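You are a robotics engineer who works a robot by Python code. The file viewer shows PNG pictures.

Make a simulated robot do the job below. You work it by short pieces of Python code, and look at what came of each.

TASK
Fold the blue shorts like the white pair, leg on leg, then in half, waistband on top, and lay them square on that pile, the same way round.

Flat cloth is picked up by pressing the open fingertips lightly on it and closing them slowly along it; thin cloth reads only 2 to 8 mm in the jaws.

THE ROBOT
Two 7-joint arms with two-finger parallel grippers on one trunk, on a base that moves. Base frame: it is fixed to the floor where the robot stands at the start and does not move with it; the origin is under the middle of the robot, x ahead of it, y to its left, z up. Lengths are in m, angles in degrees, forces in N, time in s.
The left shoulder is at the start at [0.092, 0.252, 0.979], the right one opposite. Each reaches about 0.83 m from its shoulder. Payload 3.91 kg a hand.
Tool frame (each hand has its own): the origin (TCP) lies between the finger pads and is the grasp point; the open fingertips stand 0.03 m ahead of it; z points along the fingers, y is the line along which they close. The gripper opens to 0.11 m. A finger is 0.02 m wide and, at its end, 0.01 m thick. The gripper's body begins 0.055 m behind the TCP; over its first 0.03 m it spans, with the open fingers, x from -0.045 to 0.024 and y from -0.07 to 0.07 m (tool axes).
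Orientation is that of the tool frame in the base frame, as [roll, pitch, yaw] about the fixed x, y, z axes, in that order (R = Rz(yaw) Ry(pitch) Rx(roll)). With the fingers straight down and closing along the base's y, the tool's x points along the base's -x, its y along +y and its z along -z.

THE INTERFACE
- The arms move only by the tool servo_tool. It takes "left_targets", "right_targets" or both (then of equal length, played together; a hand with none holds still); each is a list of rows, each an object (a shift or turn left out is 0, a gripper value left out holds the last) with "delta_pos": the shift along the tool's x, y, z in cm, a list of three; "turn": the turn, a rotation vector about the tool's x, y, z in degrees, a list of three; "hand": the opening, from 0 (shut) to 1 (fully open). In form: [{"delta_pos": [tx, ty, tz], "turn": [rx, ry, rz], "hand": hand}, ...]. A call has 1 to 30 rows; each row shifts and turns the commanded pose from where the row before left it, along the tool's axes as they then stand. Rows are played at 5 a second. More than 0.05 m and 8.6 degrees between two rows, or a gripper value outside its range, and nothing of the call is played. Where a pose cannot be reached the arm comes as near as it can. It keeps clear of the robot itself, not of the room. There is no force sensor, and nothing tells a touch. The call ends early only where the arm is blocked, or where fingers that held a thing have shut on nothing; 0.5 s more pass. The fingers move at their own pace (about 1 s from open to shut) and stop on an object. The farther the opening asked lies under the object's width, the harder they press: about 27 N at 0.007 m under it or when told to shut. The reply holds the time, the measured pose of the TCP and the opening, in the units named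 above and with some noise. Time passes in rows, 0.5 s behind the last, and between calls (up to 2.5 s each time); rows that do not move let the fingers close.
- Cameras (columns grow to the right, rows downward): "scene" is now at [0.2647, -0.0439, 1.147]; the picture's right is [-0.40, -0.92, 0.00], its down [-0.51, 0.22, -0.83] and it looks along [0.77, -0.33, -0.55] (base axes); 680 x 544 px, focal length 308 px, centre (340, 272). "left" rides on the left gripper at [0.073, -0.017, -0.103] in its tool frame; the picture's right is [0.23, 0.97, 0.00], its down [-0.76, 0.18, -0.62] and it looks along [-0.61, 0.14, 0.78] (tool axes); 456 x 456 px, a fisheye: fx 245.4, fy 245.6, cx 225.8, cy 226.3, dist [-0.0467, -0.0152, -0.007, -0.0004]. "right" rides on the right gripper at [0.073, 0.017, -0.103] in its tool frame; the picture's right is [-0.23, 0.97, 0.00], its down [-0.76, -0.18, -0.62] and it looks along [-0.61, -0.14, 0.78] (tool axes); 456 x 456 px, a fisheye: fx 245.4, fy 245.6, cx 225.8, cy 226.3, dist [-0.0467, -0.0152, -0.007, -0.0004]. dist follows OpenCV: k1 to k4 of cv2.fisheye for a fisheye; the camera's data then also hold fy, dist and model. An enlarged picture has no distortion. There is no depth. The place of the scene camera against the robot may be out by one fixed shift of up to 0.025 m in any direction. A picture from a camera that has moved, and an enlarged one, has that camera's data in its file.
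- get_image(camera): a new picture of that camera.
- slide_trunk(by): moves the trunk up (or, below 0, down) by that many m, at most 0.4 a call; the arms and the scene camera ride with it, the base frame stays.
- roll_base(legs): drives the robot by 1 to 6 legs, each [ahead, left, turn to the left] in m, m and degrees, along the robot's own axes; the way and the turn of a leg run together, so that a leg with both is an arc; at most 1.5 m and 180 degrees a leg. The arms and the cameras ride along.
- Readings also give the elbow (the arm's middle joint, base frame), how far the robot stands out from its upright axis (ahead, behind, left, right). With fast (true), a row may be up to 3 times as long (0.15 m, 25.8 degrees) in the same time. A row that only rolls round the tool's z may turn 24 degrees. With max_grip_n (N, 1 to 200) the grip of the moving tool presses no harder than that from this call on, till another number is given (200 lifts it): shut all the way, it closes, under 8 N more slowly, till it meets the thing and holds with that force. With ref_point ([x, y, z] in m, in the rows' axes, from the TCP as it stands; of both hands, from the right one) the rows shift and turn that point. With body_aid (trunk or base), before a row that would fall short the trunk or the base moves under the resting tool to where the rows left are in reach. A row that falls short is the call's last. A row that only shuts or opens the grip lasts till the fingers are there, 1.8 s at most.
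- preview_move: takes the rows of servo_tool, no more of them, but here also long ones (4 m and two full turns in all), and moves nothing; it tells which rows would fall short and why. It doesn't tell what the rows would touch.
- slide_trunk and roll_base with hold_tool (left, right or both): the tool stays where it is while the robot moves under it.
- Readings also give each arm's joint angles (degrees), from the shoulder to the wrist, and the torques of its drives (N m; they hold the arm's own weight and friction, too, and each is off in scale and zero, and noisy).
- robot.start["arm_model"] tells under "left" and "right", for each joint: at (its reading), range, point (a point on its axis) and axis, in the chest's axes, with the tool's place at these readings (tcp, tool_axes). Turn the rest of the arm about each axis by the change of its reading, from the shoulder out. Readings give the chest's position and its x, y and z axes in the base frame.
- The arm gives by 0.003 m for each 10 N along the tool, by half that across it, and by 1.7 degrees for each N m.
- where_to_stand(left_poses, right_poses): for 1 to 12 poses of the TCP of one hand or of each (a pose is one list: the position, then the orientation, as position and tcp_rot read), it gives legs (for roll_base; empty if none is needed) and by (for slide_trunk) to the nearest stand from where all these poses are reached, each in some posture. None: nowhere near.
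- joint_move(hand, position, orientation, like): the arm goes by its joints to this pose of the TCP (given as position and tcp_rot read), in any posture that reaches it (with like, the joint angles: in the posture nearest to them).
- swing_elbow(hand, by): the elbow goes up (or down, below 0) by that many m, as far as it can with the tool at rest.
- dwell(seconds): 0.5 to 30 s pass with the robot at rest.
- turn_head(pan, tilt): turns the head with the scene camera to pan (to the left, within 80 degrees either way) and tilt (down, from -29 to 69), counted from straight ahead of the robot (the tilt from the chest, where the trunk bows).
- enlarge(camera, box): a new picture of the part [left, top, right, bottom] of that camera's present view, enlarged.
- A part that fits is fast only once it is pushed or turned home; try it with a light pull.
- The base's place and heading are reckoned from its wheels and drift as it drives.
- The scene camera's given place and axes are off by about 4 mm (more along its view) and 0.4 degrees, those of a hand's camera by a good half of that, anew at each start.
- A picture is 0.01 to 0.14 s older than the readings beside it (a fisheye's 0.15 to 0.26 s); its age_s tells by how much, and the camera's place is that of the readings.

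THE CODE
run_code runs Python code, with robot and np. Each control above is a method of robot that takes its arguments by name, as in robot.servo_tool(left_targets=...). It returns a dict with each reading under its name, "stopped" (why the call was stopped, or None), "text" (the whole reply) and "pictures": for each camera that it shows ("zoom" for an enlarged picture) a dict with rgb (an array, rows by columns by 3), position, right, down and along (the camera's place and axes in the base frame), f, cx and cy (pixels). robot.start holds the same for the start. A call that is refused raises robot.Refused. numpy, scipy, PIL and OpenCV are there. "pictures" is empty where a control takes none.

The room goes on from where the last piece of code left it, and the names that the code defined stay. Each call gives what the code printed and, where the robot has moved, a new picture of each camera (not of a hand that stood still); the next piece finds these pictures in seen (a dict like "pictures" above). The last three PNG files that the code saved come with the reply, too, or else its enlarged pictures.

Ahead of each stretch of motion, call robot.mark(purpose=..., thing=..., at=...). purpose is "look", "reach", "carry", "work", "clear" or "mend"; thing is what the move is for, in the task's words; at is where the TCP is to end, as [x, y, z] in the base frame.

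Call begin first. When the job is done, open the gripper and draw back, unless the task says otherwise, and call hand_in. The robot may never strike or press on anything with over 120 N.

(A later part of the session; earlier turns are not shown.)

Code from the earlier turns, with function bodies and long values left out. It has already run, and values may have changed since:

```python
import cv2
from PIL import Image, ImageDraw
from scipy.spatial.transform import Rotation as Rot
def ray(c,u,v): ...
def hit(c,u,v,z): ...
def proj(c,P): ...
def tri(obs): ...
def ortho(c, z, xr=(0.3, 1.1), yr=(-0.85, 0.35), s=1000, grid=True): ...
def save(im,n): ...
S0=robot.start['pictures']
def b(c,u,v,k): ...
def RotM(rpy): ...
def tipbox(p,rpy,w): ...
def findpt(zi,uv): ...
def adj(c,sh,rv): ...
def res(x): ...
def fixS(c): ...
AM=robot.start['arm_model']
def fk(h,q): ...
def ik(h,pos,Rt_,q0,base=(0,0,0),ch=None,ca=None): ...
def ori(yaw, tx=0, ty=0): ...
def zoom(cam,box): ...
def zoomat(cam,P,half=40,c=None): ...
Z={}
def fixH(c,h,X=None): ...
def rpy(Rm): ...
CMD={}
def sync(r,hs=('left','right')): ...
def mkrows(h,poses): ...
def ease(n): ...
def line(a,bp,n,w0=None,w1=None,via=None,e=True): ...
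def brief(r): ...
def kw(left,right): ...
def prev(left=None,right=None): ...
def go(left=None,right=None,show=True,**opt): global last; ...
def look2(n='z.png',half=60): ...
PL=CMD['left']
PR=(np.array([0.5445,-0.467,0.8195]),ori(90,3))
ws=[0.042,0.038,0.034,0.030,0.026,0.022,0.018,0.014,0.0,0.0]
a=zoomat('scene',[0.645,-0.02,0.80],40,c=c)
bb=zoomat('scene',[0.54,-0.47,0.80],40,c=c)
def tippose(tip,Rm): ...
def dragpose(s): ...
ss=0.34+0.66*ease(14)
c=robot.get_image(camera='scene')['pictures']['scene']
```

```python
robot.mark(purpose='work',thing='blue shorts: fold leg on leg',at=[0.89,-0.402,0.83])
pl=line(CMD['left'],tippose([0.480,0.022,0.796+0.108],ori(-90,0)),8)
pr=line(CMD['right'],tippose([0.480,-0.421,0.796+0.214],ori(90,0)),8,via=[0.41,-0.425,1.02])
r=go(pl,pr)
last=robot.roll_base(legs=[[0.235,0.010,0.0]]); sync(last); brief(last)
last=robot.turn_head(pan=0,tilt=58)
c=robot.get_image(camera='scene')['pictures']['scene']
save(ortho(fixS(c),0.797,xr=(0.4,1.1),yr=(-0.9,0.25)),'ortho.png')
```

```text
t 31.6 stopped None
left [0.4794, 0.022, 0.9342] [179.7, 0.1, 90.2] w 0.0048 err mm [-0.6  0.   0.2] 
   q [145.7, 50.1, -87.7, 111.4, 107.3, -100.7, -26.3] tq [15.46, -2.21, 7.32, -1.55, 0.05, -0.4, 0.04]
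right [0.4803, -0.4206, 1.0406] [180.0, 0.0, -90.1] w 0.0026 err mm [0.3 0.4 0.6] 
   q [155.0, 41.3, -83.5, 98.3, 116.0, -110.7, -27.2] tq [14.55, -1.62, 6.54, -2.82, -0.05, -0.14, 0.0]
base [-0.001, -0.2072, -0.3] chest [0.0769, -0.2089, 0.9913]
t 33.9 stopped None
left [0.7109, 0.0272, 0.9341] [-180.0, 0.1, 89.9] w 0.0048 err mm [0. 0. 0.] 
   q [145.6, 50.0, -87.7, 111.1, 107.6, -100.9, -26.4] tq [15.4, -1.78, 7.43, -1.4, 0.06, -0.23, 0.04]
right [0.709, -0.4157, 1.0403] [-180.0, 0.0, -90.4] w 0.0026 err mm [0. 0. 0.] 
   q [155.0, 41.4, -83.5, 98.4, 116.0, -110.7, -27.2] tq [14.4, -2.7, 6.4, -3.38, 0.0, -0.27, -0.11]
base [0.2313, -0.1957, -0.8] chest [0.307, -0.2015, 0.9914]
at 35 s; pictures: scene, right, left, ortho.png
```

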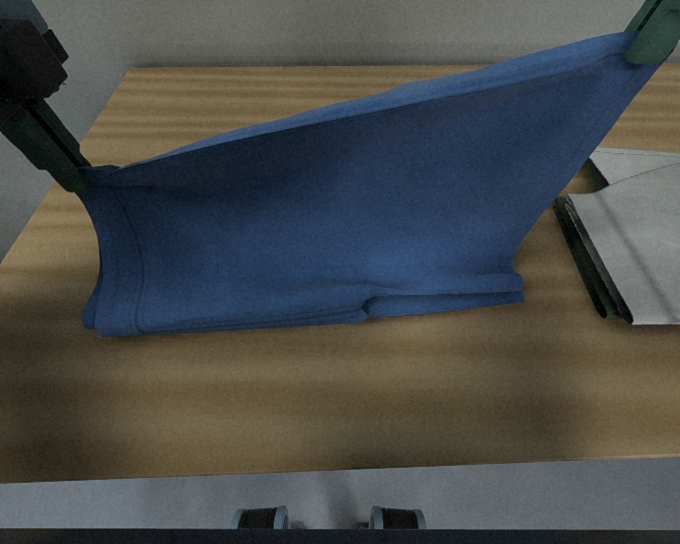

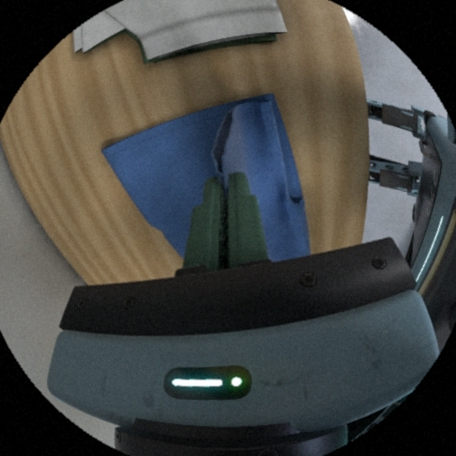

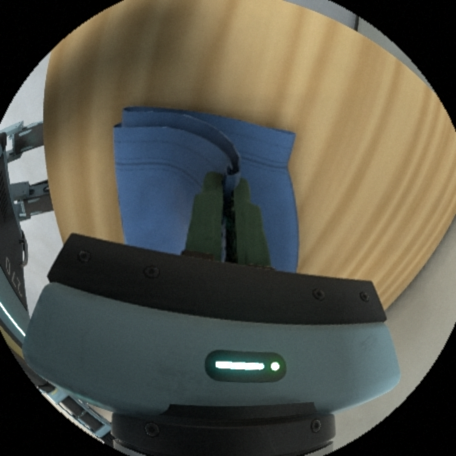

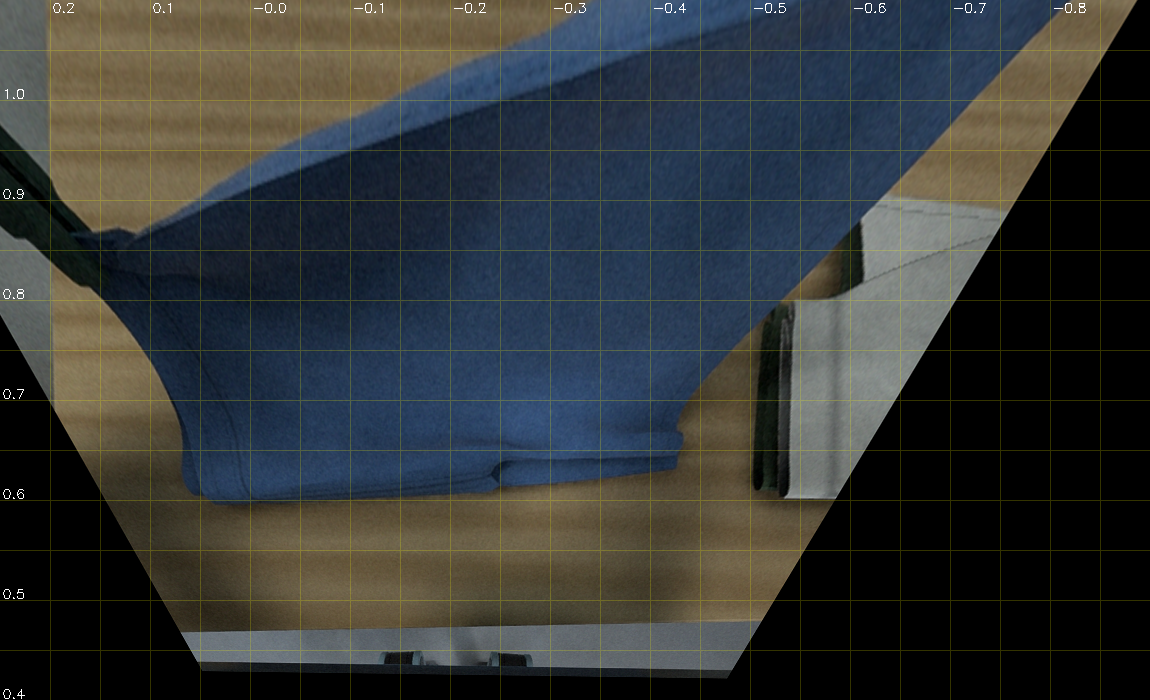

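```python
S4=dict(seen)
zl=zoom('left',[100,60,320,280]); zr=zoom('right',[90,50,310,270])
save(np.hstack([cv2.resize(zl['rgb'],None,fx=1.6,fy=1.6),cv2.resize(zr['rgb'],None,fx=1.6,fy=1.6)]),'z.png')
ol=ortho(zl,0.797,xr=(0.55,0.9),yr=(-0.1,0.15),s=2000); orr=ortho(zr,0.797,xr=(0.6,0.95),yr=(-0.55,-0.3),s=2000)
save(np.hstack([ol,orr]),'ortho.png')
print('waist far',hit(S4['left'],296,133,0.797),'hem far',hit(S4['right'],103,150,0.797))
```

```text
waist far [0.78074913 0.04936179 0.797     ] hem far [ 0.9133902  -0.42133261  0.797     ]
at 35 s; pictures: z.png, ortho.png
```

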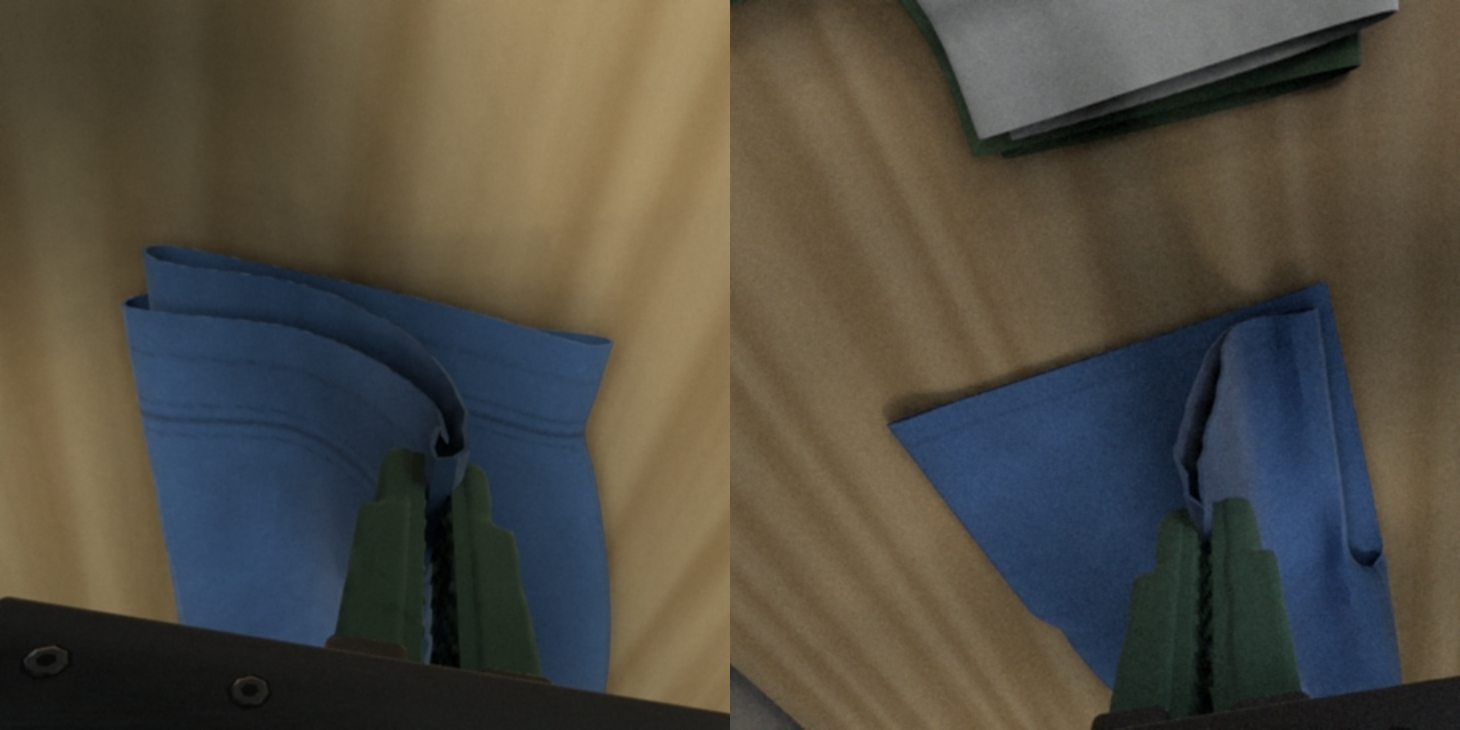

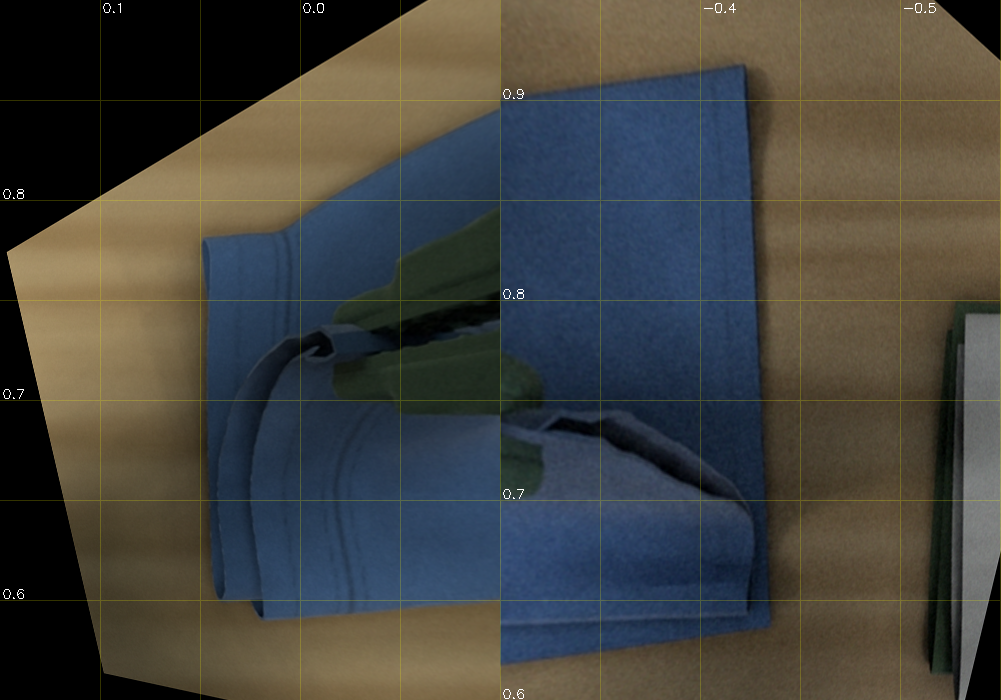

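```python
a=zoom('scene',[70,250,250,394]); bb=zoom('scene',[330,220,540,388])
save(np.hstack([a['rgb'],bb['rgb']]),'z.png')
a2=zoom('left',[105,85,195,175]); b2=zoom('right',[215,75,315,175])
save(np.hstack([a2['rgb'],b2['rgb']]),'z2.png')
```

```text
at 35 s; pictures: z.png, z2.png
```

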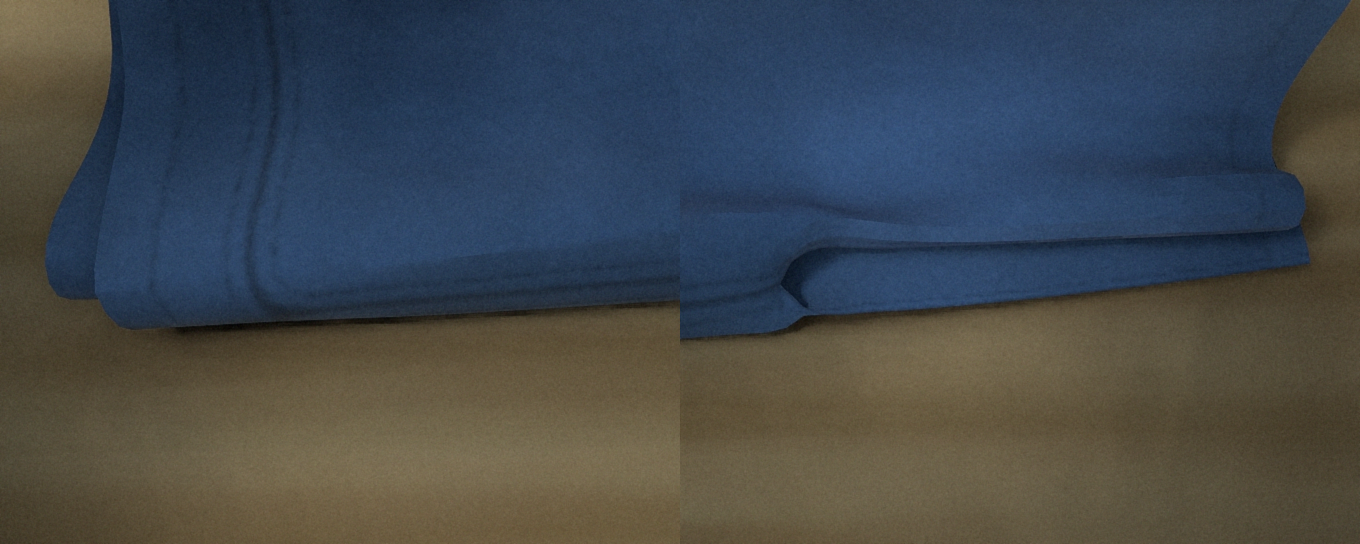

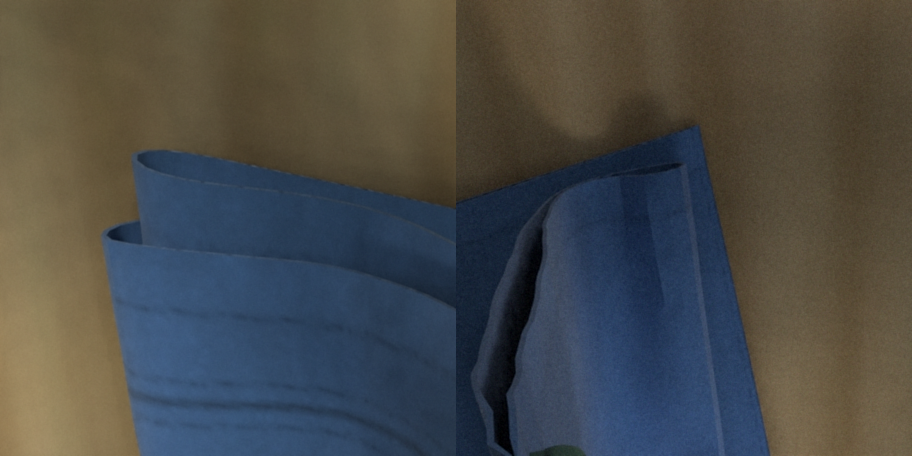

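```python
robot.mark(purpose='work',thing='blue shorts: fold leg on leg',at=[0.89,-0.402,0.84])
pl=line(CMD['left'],tippose([0.741,0.029,0.815],ori(-90,-22)),14)
pr=line(CMD['right'],tippose([0.879,-0.403,0.815],ori(90,-14)),14,via=[0.80,-0.410,0.95])
pv=robot.preview_move(**kw(pl,pr))['text']; print(pv)
if 'every row' in pv:
    r=go(pl,pr)
    look2(half=85)
    c=robot.get_image(camera='scene')['pictures']['scene']
    save(ortho(fixS(c),0.80,xr=(0.45,1.05),yr=(-0.7,0.2)),'ortho.png')
```

```text
every row is in reach
t 38.5 stopped None
left [0.753, 0.029, 0.8432] [-158.1, 0.1, 90.1] w 0.0044 err mm [0.8 0.  0.4] 
   q [134.0, 40.4, -94.0, 88.6, 112.4, -105.0, -38.9] tq [18.54, -1.31, 8.0, -0.11, 0.39, -0.54, 0.04]
right [0.8862, -0.4024, 0.8449] [166.1, 0.1, -90.3] w 0.0026 err mm [-0.1  0.6  0.8] 
   q [132.9, 15.8, -94.2, 44.2, 102.6, -104.7, -61.1] tq [20.95, -0.38, 4.61, -1.5, -0.07, -0.24, -0.11]
base [0.2317, -0.1957, -0.8] chest [0.307, -0.2015, 0.9918]
at 39 s; pictures: scene, right, left, z.png, ortho.png
```

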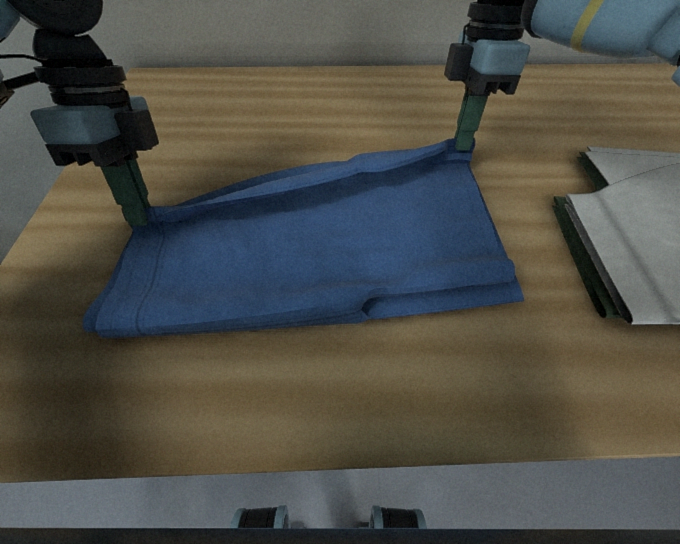

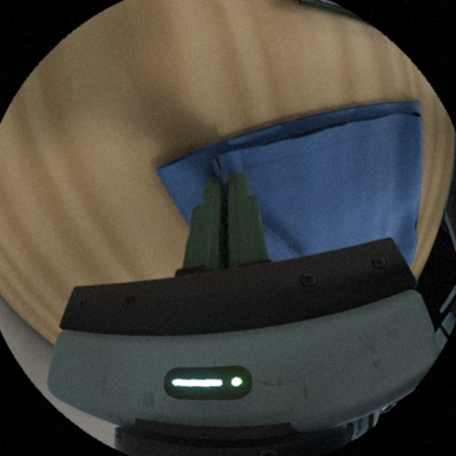

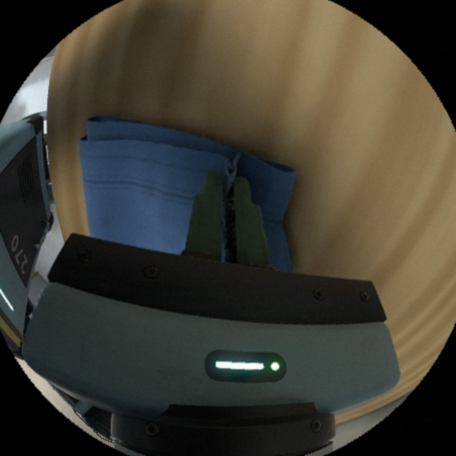

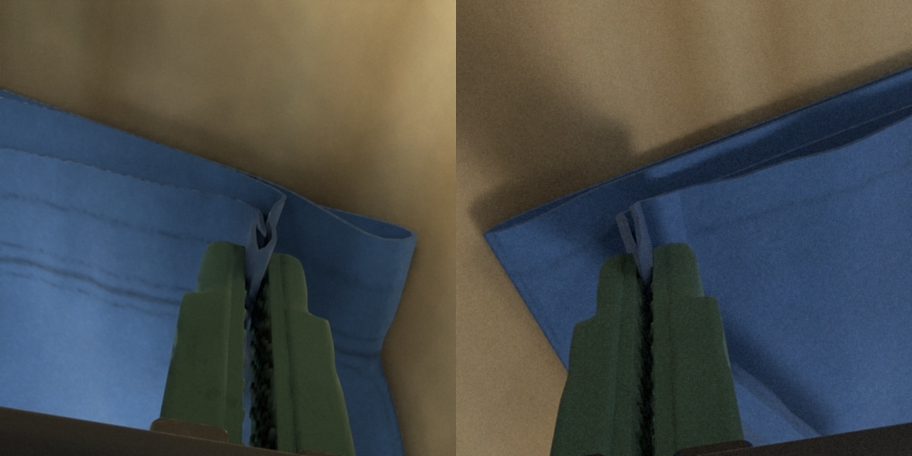

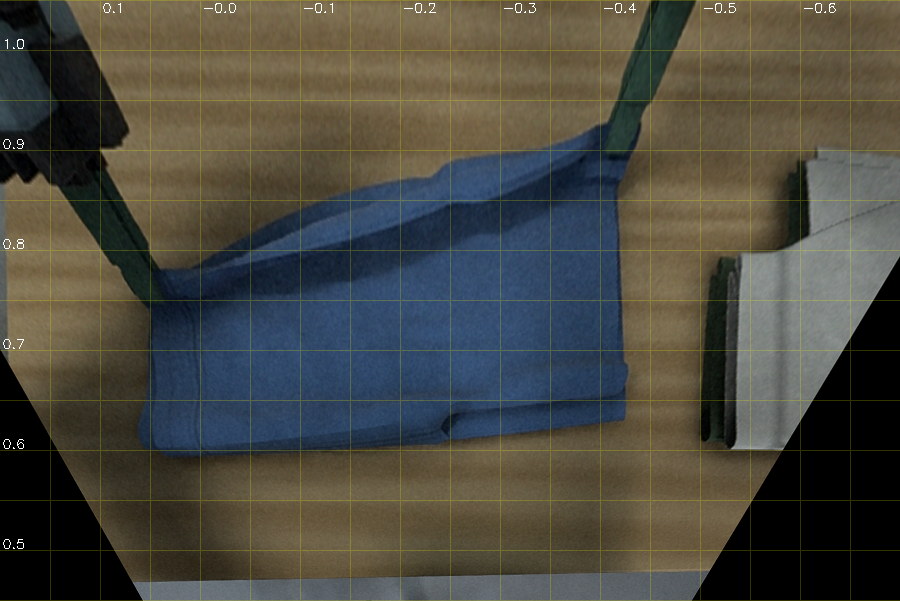

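```python
a=zoom('scene',[120,110,320,270]); bb=zoom('scene',[310,95,510,255])
save(np.hstack([a['rgb'],bb['rgb']]),'z.png')
a2=zoom('left',[175,115,305,245]); b2=zoom('right',[160,120,330,290])
save(np.hstack([cv2.resize(a2['rgb'],None,fx=1.5,fy=1.5),cv2.resize(b2['rgb'],None,fx=1.5,fy=1.5)]),'z2.png')
```

```text
at 39 s; pictures: z.png, z2.png
```

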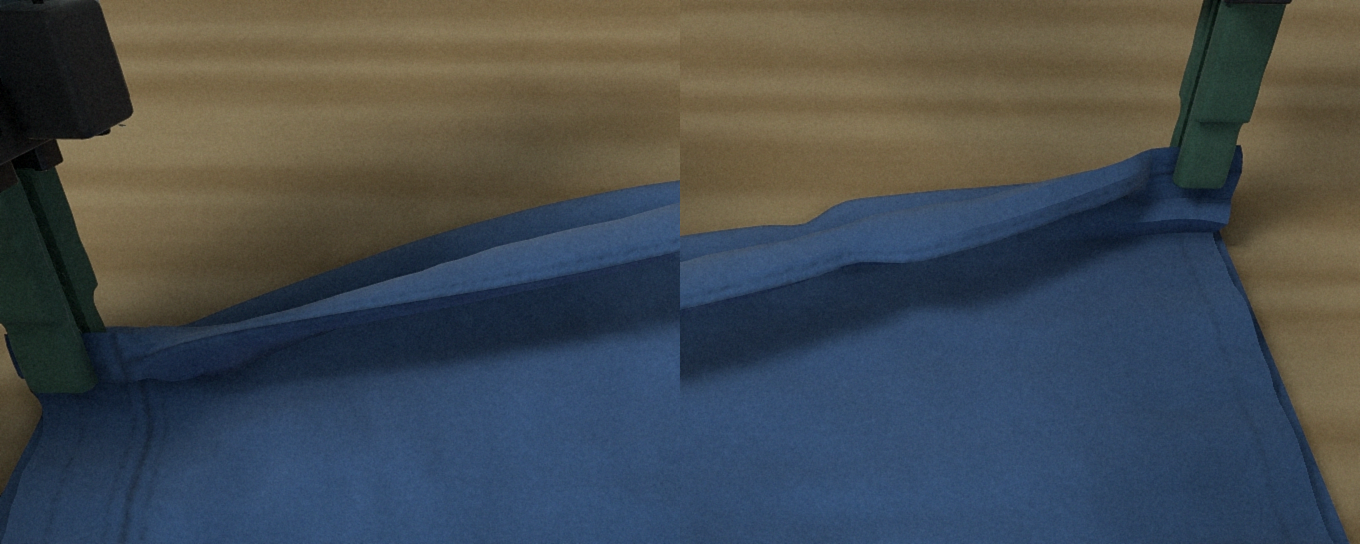

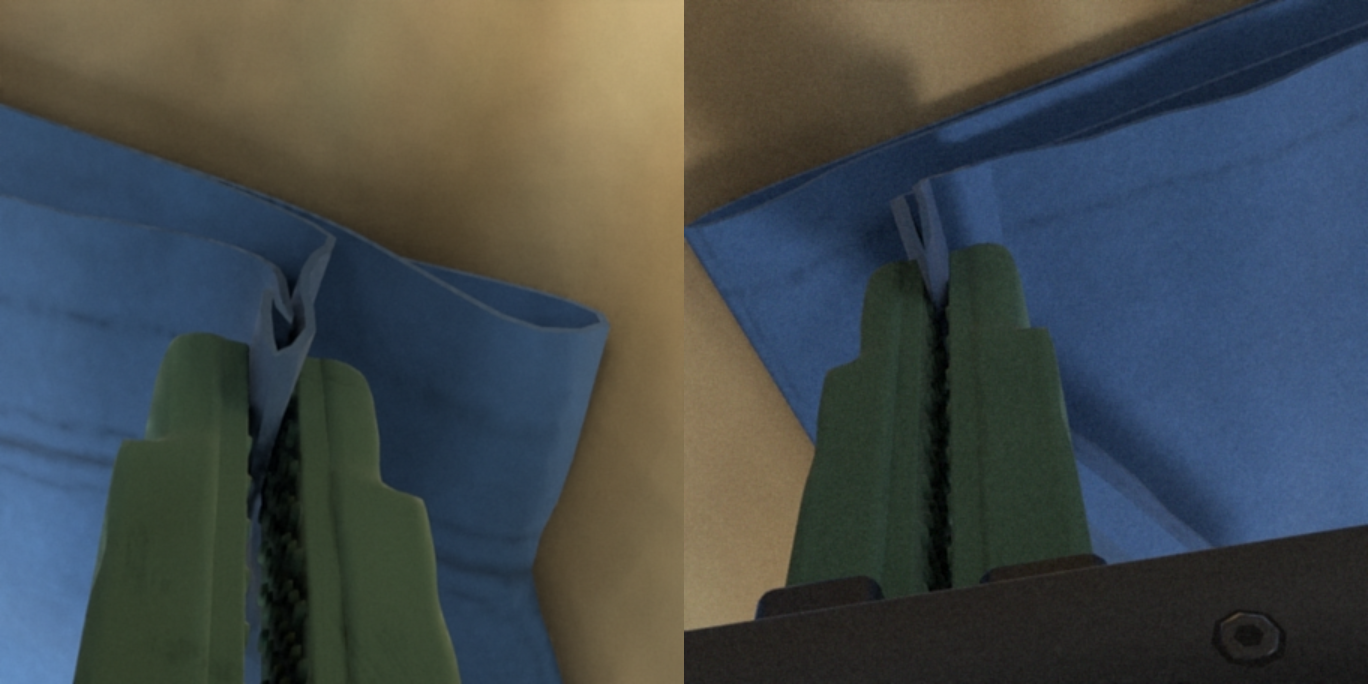

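```python
robot.mark(purpose='clear',thing='blue shorts',at=[0.90,-0.403,0.85])
pl=line(CMD['left'],tippose([0.768,0.029,0.817],ori(-90,-10)),6,0.012,0.05,e=False)
pr=line(CMD['right'],tippose([0.906,-0.403,0.817],ori(90,-5)),6,0.012,0.05,e=False)
r=go(pl,pr)
look2(half=85)
c=robot.get_image(camera='scene')['pictures']['scene']
save(ortho(fixS(c),0.80,xr=(0.45,1.05),yr=(-0.7,0.2)),'ortho.png')
```

```text
t 40.2 stopped None
left [0.7737, 0.0288, 0.8468] [-170.1, 0.1, 90.0] w 0.0496 err mm [ 0.5 -0.2  0.3] 
   q [135.1, 42.4, -92.6, 93.1, 104.1, -98.7, -37.9] tq [18.58, -0.35, 7.96, 0.17, 0.14, -0.08, 0.07]
right [0.9088, -0.4025, 0.8473] [175.1, 0.0, -90.0] w 0.05 err mm [0.2 0.5 0.4] 
   q [133.6, 17.5, -93.6, 47.9, 98.2, -97.4, -60.0] tq [21.37, 0.06, 5.45, -0.89, -0.02, -0.01, -0.04]
base [0.2317, -0.1957, -0.8] chest [0.3071, -0.2015, 0.9918]
at 40 s; pictures: scene, right, left, z.png, ortho.png
```

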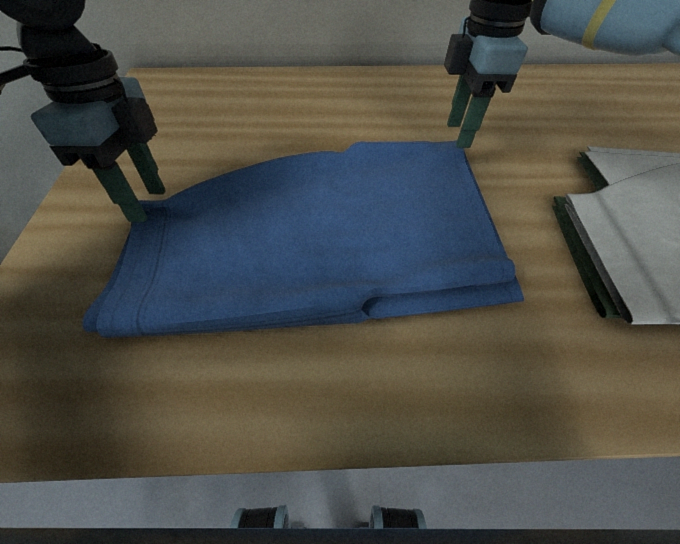

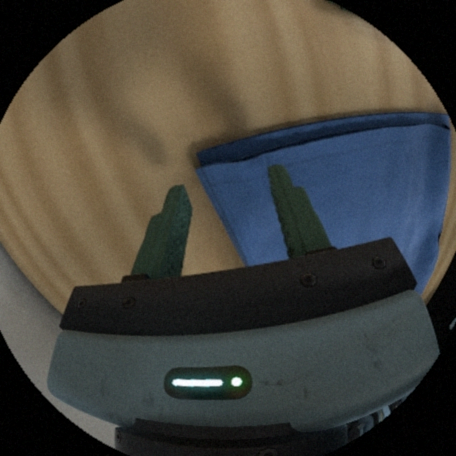

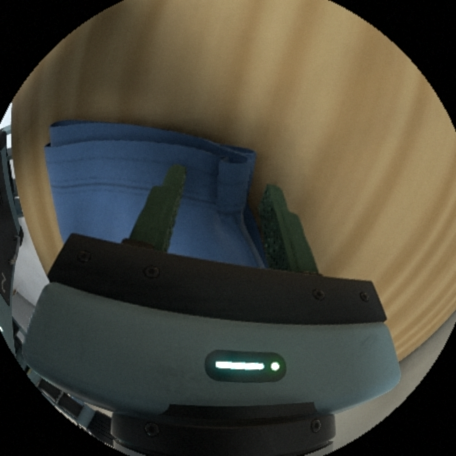

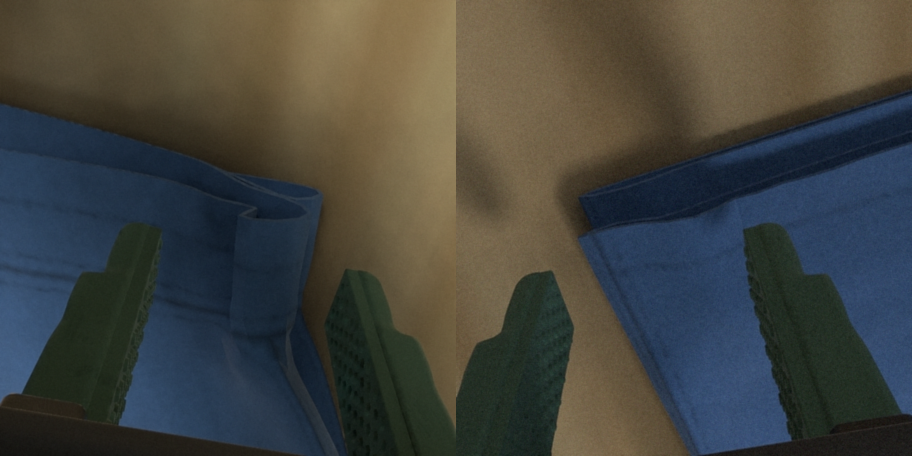

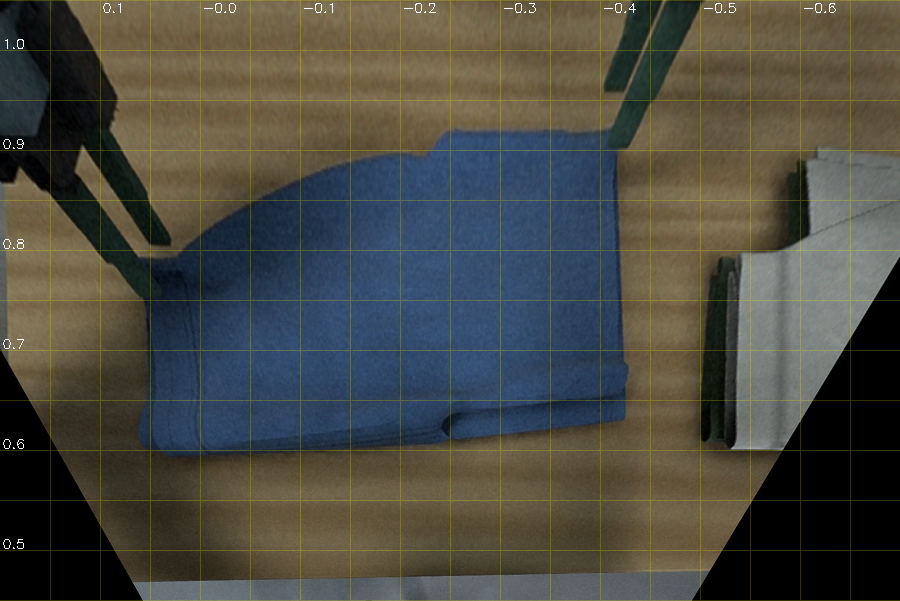

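```python
a=zoom('scene',[105,165,205,245]); a2=zoom('left',[195,130,285,220])
save(np.hstack([a['rgb'],cv2.resize(a2['rgb'],(544,544))]),'z.png')
```

```text
at 40 s; pictures: z.png
```

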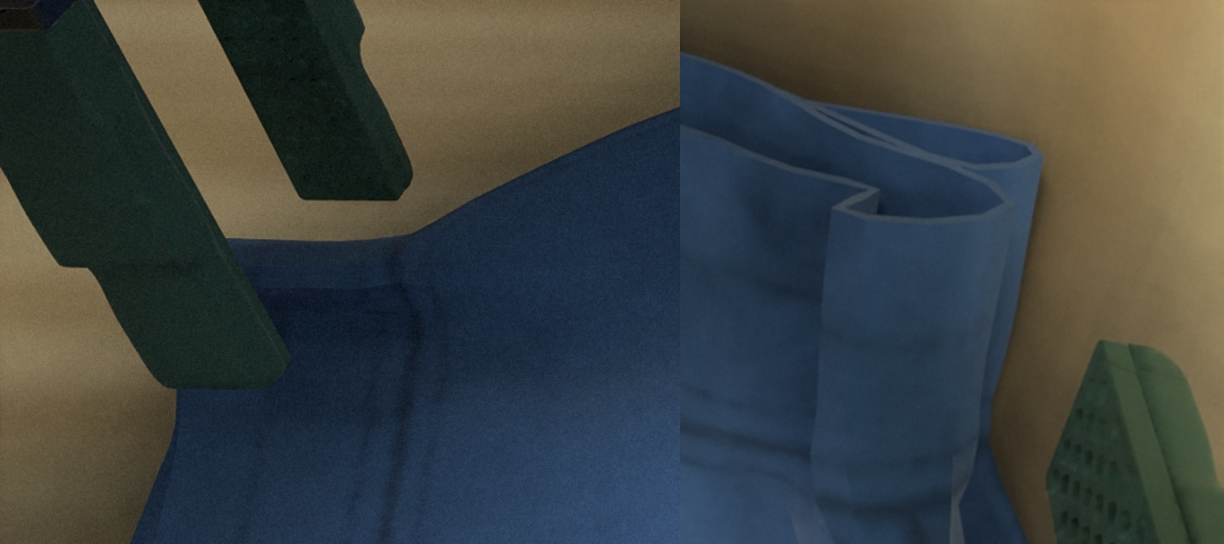

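```python
S5=dict(seen)
zp=zoom('scene',[440,135,680,327]); save(zp['rgb'],'z.png')
z002=dict(S0['scene']); z002.update(f=1101.5,cx=-250.5,cy=368.6,rgb=np.array(Image.open('002_zoom.png').convert('RGB')))
z002=fixS(z002); zpile=fixS(Z['pile'])
for n,o in {'far waist':[(z002,76,241),(zpile,66,192)],'hem far':[(z002,70,171),(zpile,119,116)],'fold far':[(z002,278,145),(zpile,408,131)],'near waist':[(z002,280,390),(zpile,207,405)],
  'green near waist':[(z002,238,405),(zpile,158,414)],'green far waist':[(z002,57,255),(zpile,47,203)]}.items():
    print(n,tri(o))
o1=ortho(z002,0.818,xr=(0.55,0.95),yr=(-0.85,-0.45),s=1500); o2=ortho(zpile,0.818,xr=(0.55,0.95),yr=(-0.85,-0.45),s=1500); o3=ortho(fixS(zp),0.818,xr=(0.55,0.95),yr=(-0.85,-0.45),s=1500)
save(np.hstack([o1,o2,o3]),'ortho.png')
```

```text
Traceback (most recent call last):
  File "code26", line 4, in <module>
    z002=dict(S0['scene']); z002.update(f=1101.5,cx=-250.5,cy=368.6,rgb=np.array(Image.open('002_zoom.png').convert('RGB')))
                                                                                 ~~~~~~~~~~^^^^^^^^^^^^^^^^
FileNotFoundError: [Errno 2] No such file or directory: '002_zoom.png'
at 40 s; pictures: z.png
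```

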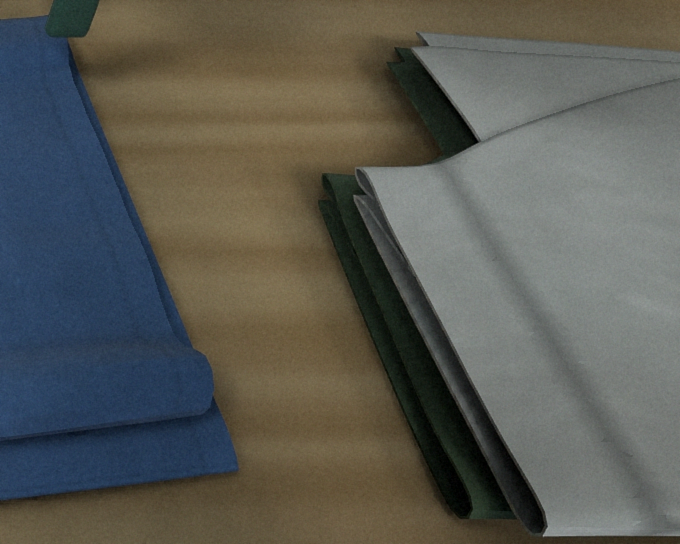

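```python
z002=dict(S0['scene']); z002.update(f=1101.5,cx=-250.5,cy=368.6)
z002=fixS(z002); zpile=fixS(Z['pile']); zpx=fixS(zp)
for n,o in {'far waist':[(z002,76,241),(zpile,66,192),(zpx,357,168)],'hem far':[(z002,70,171),(zpile,119,116),(zpx,417,33)],'fold far':[(z002,278,145),(zpile,408,131)],'near waist':[(z002,280,390),(zpile,207,405),(zpx,546,527)],
  'green near waist':[(z002,238,405),(zpile,158,414),(zpx,462,518)],'green far waist':[(z002,57,255),(zpile,47,203),(zpx,323,174)]}.items():
    P,e=tri(o); print(n,P.round(4),[v.tolist() for v in e])
print('near fold',hit(z002,593,292,0.815).round(3))
o1=ortho(fixS(S0['scene']),0.818,xr=(0.55,0.95),yr=(-0.85,-0.45),s=1500); o2=ortho(zpile,0.818,xr=(0.55,0.95),yr=(-0.85,-0.45),s=1500); o3=ortho(zpx,0.818,xr=(0.55,0.95),yr=(-0.85,-0.45),s=1500)
save(np.hstack([o1,o2,o3]),'ortho.png')
brief(last)
```

```text
far waist [ 0.7761 -0.5164  0.8206] [[3.0, 0.7], [-0.8, -0.4], [-3.0, -1.5]]
hem far [ 0.8859 -0.5977  0.8128] [[3.8, 0.8], [-0.8, -0.6], [-4.3, -1.6]]
fold far [ 0.8712 -0.7909  0.8085] [[0.0, 0.4], [0.2, -0.5]]
near waist [ 0.5983 -0.5154  0.8157] [[3.4, -2.1], [-0.6, 1.2], [-6.4, -1.0]]
green near waist [ 0.6093 -0.5023  0.8004] [[4.6, 0.9], [-2.7, -0.8], [-2.9, -2.5]]
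green far waist [ 0.7894 -0.5148  0.8043] [[3.8, 0.6], [-1.0, -0.2], [-3.8, -1.9]]
near fold [ 0.602 -0.774  0.815]
t 40.2 stopped None
left [0.7737, 0.0288, 0.8468] [-170.1, 0.1, 90.0] w 0.0496 err mm [ 0.5 -0.2  0.3] 
   q [135.1, 42.4, -92.6, 93.1, 104.1, -98.7, -37.9] tq [18.58, -0.35, 7.96, 0.17, 0.14, -0.08, 0.07]
right [0.9088, -0.4025, 0.8473] [175.1, 0.0, -90.0] w 0.05 err mm [0.2 0.5 0.4] 
   q [133.6, 17.5, -93.6, 47.9, 98.2, -97.4, -60.0] tq [21.37, 0.06, 5.45, -0.89, -0.02, -0.01, -0.04]
base [0.2317, -0.1957, -0.8] chest [0.3071, -0.2015, 0.9918]
at 40 s; pictures: ortho.png
```

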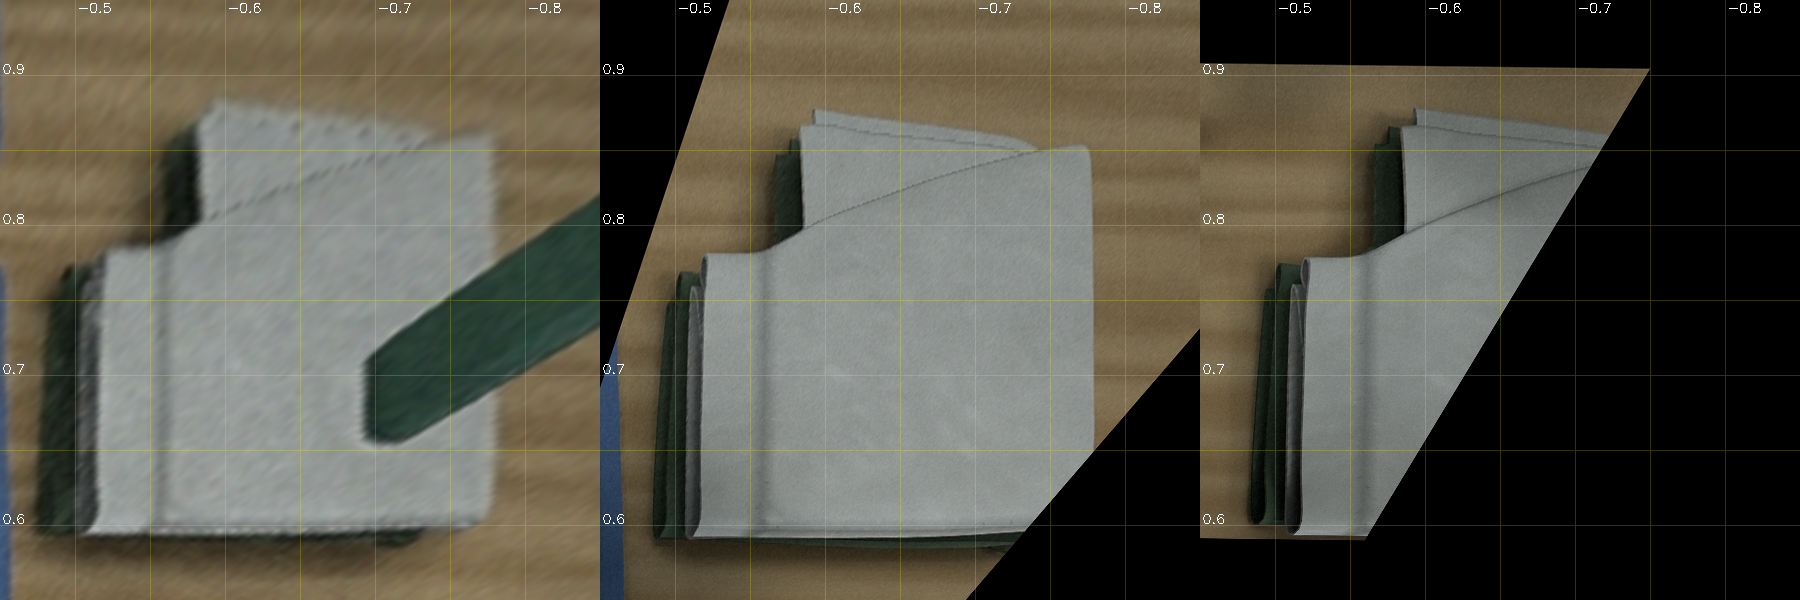

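```python
def chest_at(bx,by,hd,dz,pitch):
    Rz=Rot.from_euler('z',hd,degrees=True).as_matrix()
    return np.array([bx,by,0])+Rz@np.array([0.076,0,0.991+dz]), Rz@Rot.from_euler('y',pitch,degrees=True).as_matrix()
def test(seq,h,q,yaw):
    for name,P,ty,stand in seq:
        ch,ca=chest_at(*stand)
        q,e,el=ik(h,P,ori(yaw,0,ty),q,ch=ch,ca=ca); print(h,name,q.round(),round(e,1),el.round(2))
for hd,bx,by,by2 in ((-22,0.21,-0.16,-0.72),):
    A0=(0.232,-0.196,-0.8,0,37); A=(bx,by,hd,0.12,25); B=(bx,by2,hd,0.12,25)
    test([('hover0',[0.862,-0.207,0.90],0,A0),('pick',[0.862,-0.207,0.825],0,A),('lift',[0.862,-0.207,1.10],0,A),('over',[0.855,-0.56,1.10],0,B),('lay',[0.855,-0.79,0.86],35,B),('lay',[0.855,-0.79,0.85],55,B)],'left',np.array([135,30,-94,60,100,-95,-110.]),-178)
    test([('hover0',[0.63,-0.217,0.90],0,A0),('pick',[0.63,-0.217,0.825],0,A),('lift',[0.63,-0.217,1.10],0,A),('over',[0.62,-0.56,1.10],0,B),('lay',[0.62,-0.79,0.86],35,B),('lay',[0.62,-0.79,0.85],55,B)],'right',np.array([135,30,-94,90,100,-95,70.]),2)
zz=zoom('scene',[270,120,450,340]); save(ortho(fixS(zz),0.803,xr=(0.55,0.95),yr=(-0.33,-0.1),s=2000),'ortho.png')
```

```text
left hover0 [ 139.   -1.  -91.   50.  100.  -97. -126.] 0.0 [0.65 0.02 1.05]
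left pick [ 114.   31. -104.   77.   92.  -76. -110.] 0.0 [0.72 0.06 1.09]
left lift [ 137.   28.  -94.   69.  106. -102. -114.] 0.0 [0.71 0.05 1.22]
left over [ 141.   58.  -94.   88.  104. -108. -124.] 0.0 [ 0.66 -0.34  1.19]
left lay [ 115.    6. -110.   51.   89. -106. -113.] 0.0 [ 0.7  -0.64  1.09]
left lay [ 106.  -17. -145.   11.  103. -113. -134.] 1.4 [ 0.63 -0.74  1.03]
right hover0 [143.  18. -86. 113. 108. -92.  94.] 0.0 [ 0.63 -0.53  1.07]
right pick [ 116.   -5. -106.   93.   90.  -74.   74.] 0.0 [ 0.53 -0.5   1.1 ]
right lift [138.  -4. -82.  85. 113. -98.  68.] 0.0 [ 0.5  -0.49  1.24]
right over [154. -21. -90.  76. 128. -77.  71.] 82.9 [ 0.47 -0.94  1.29]
right lay [ 120.   14. -110.  106.  108.  -39.   56.] 0.0 [ 0.49 -1.16  1.12]
right lay [102.  22. -99. 104. 117. -35.  34.] 0.0 [ 0.45 -1.2   1.02]
at 40 s; pictures: ortho.png
```

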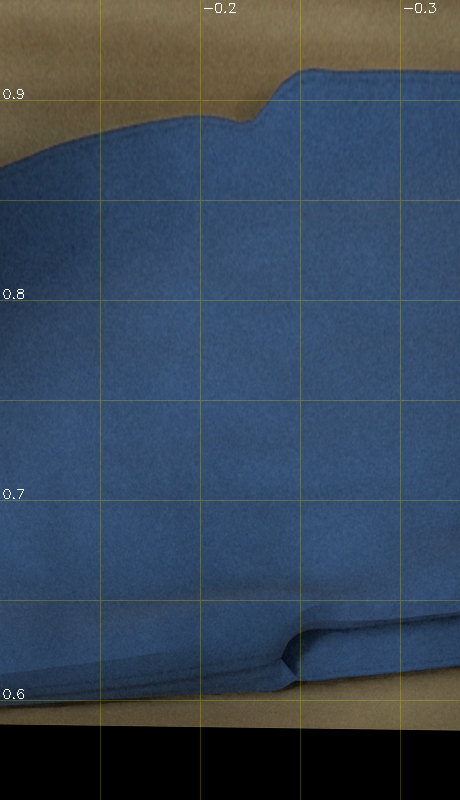

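```python
def margin(h,q):
    rg=np.array(AM[h]['range']); m=np.minimum(q-rg[:,0],rg[:,1]-q); m[3]=min(m[3],q[3]-25); return m.min()
def evalstand(stand,wps):
    ch,ca=chest_at(*stand); worst=99; errs=0
    for h,xx,yaw,q in (('left',0.858,-180,np.array([130,30,-100,70,100,-95,-115.])),('right',0.625,0,np.array([130,10,-94,90,100,-85,70.]))):
        for y,z,ty in wps:
            q,e,el=ik(h,[xx,y,z],ori(yaw,0,ty),q,ch=ch,ca=ca); worst=min(worst,margin(h,q)); errs=max(errs,e)
    return round(worst,1),round(errs,1)
lay=[(-0.515,1.085,0),(-0.68,0.93,15),(-0.785,0.865,30)]
pick=[(-0.21,0.825,0),(-0.21,1.10,0)]
for hd in (0,-8,-15):
    for bx in (0.23,0.27):
        print(hd,bx,'lay',[(by,evalstand((bx,by,hd,0.12,25),lay)) for by in (-0.62,-0.67,-0.72,-0.77)],'pick',[(by,evalstand((bx,by,hd,0.12,25),pick)) for by in (-0.2,-0.27,-0.34)])
```

```text
0 0.23 lay [(-0.62, (np.float64(2.0), np.float64(108.9))), (-0.67, (np.float64(2.0), np.float64(73.9))), (-0.72, (np.float64(2.0), np.float64(41.0))), (-0.77, (np.float64(1.6), np.float64(45.7)))] pick [(-0.2, (np.float64(11.9), np.float64(0.0))), (-0.27, (np.float64(12.7), np.float64(0.0))), (-0.34, (np.float64(12.8), np.float64(0.0)))]
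0 0.27 lay [(-0.62, (np.float64(2.0), np.float64(91.7))), (-0.67, (np.float64(2.0), np.float64(54.8))), (-0.72, (np.float64(2.0), np.float64(19.5))), (-0.77, (np.float64(2.0), np.float64(43.3)))] pick [(-0.2, (np.float64(13.3), np.float64(0.0))), (-0.27, (np.float64(13.6), np.float64(0.0))), (-0.34, (np.float64(12.4), np.float64(0.0)))]
-8 0.23 lay [(-0.62, (np.float64(2.0), np.float64(64.7))), (-0.67, (np.float64(0.5), np.float64(31.4))), (-0.72, (np.float64(-5.8), np.float64(46.1))), (-0.77, (np.float64(2.0), np.float64(87.7)))] pick [(-0.2, (np.float64(13.0), np.float64(0.0))), (-0.27, (np.float64(13.0), np.float64(0.0))), (-0.34, (np.float64(3.7), np.float64(0.0)))]
-8 0.27 lay [(-0.62, (np.float64(2.0), np.float64(46.1))), (-0.67, (np.float64(2.0), np.float64(10.4))), (-0.72, (np.float64(2.0), np.float64(41.2))), (-0.77, (np.float64(2.0), np.float64(83.3)))] pick [(-0.2, (np.float64(13.7), np.float64(0.0))), (-0.27, (np.float64(13.6), np.float64(0.0))), (-0.34, (np.float64(3.8), np.float64(0.0)))]
-15 0.23 lay [(-0.62, (np.float64(-6.0), np.float64(30.2))), (-0.67, (np.float64(-8.5), np.float64(40.6))), (-0.72, (np.float64(2.0), np.float64(81.5))), (-0.77, (np.float64(2.0), np.float64(122.9)))] pick [(-0.2, (np.float64(13.1), np.float64(0.0))), (-0.27, (np.float64(7.6), np.float64(0.0))), (-0.34, (np.float64(2.0), np.float64(21.4)))]
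-15 0.27 lay [(-0.62, (np.float64(-0.7), np.float64(9.3))), (-0.67, (np.float64(2.0), np.float64(32.9))), (-0.72, (np.float64(2.0), np.float64(74.4))), (-0.77, (np.float64(2.0), np.float64(116.2)))] pick [(-0.2, (np.float64(13.6), np.float64(0.0))), (-0.27, (np.float64(7.9), np.float64(0.0))), (-0.34, (np.float64(2.0), np.float64(17.4)))]
at 40 s; pictures: none, as the robot has not moved
```

```python
robot.mark(purpose='work',thing='blue shorts: stroke the waistband flat',at=[0.81,0.029,0.84])
a0=CMD['left']; a1=tippose([0.775,0.028,0.8105],ori(-90,4)); a2=tippose([0.812,0.028,0.8095],ori(-90,5))
pl=line(a0,a1,3,e=False)+line(a1,a2,4,e=False)
b1=(np.array([0.885,-0.385,0.885]),ori(80,0))
pr=line(CMD['right'],b1,7)
r=go(pl,pr)
look2(half=85)
```

```text
t 42.1 stopped None
left [0.8095, 0.0277, 0.8396] [175.3, 0.1, 90.0] w 0.0496 err mm [ 0.1 -0.3  0.2] 
   q [135.1, 43.7, -93.5, 96.5, 92.5, -88.7, -36.7] tq [18.09, -0.61, 8.1, 0.14, -0.16, 0.11, 0.1]
right [0.8849, -0.3849, 0.8855] [179.9, 0.1, -100.2] w 0.05 err mm [-0.1  0.1  0.5] 
   q [138.0, 22.7, -93.5, 63.1, 99.0, -95.5, -40.0] tq [19.67, -0.15, 6.46, -2.0, -0.06, -0.01, -0.1]
base [0.2317, -0.1957, -0.8] chest [0.3066, -0.2015, 0.9932]
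at 42 s; pictures: scene, right, left, z.png
```

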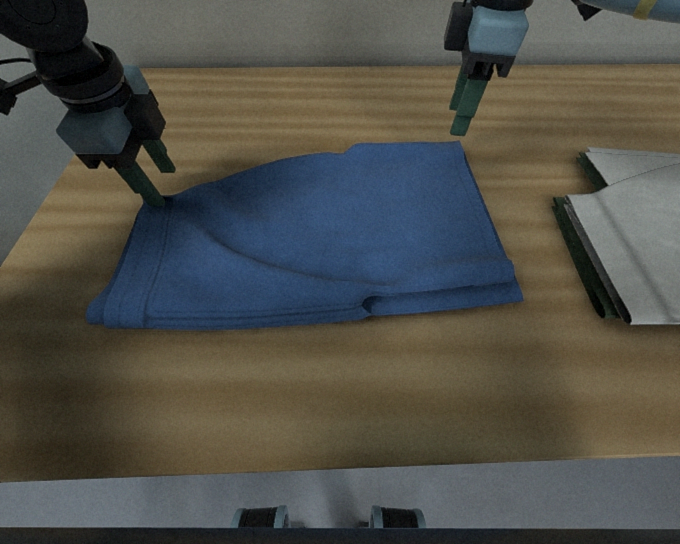

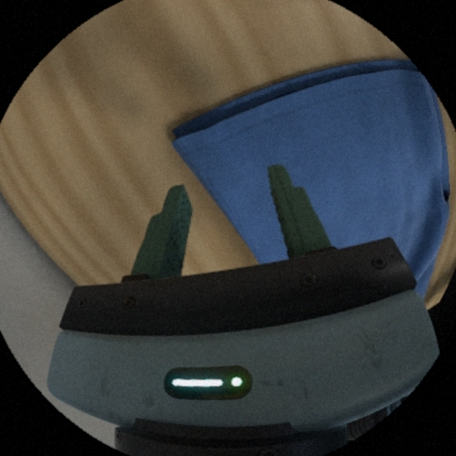

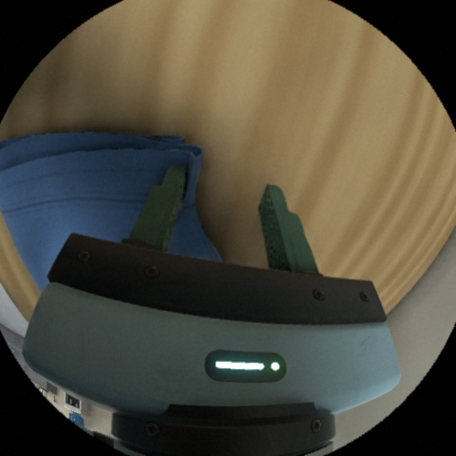

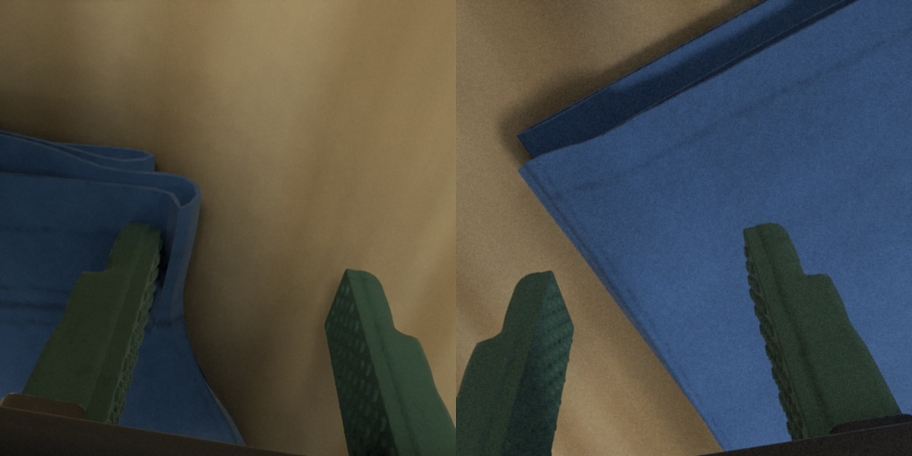

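```python
robot.mark(purpose='reach',thing='blue shorts: both ends of the half-fold line',at=[0.862,-0.207,0.885])
a3=tippose([0.815,0.026,0.832],ori(-92,4))
pl=line(CMD['left'],a3,3,e=False)+line(a3,(np.array([0.862,-0.205,0.89]),ori(-177.6,0)),15,0.05,0.06,via=[0.83,-0.02,0.91])
pr=line(CMD['right'],(np.array([0.634,-0.213,0.89]),ori(2.4,0)),18,0.05,0.055,via=[0.72,-0.37,0.90])
pv=robot.preview_move(**kw(pl,pr))['text']; print(pv)
if 'every row' in pv:
    r=go(pl,pr)
```

```text
every row is in reach
t 46.3 stopped None
left [0.8619, -0.2045, 0.8907] [-180.0, 0.1, 2.4] w 0.0588 err mm [-0.1  0.5  0.7] 
   q [136.5, 0.2, -87.6, 51.5, 96.1, -97.9, -125.1] tq [21.16, 1.26, 6.18, 0.06, 0.03, 0.08, 0.09]
right [0.6337, -0.2125, 0.891] [-180.0, 0.1, -177.5] w 0.0559 err mm [-0.3  0.5  1. ] 
   q [149.3, 16.1, -94.3, 112.1, 110.7, -83.9, 91.0] tq [14.06, 1.92, 6.79, -3.17, 0.0, -0.04, -0.1]
base [0.2317, -0.1957, -0.8] chest [0.3069, -0.2014, 0.9914]
at 46 s; pictures: scene, right, left
```

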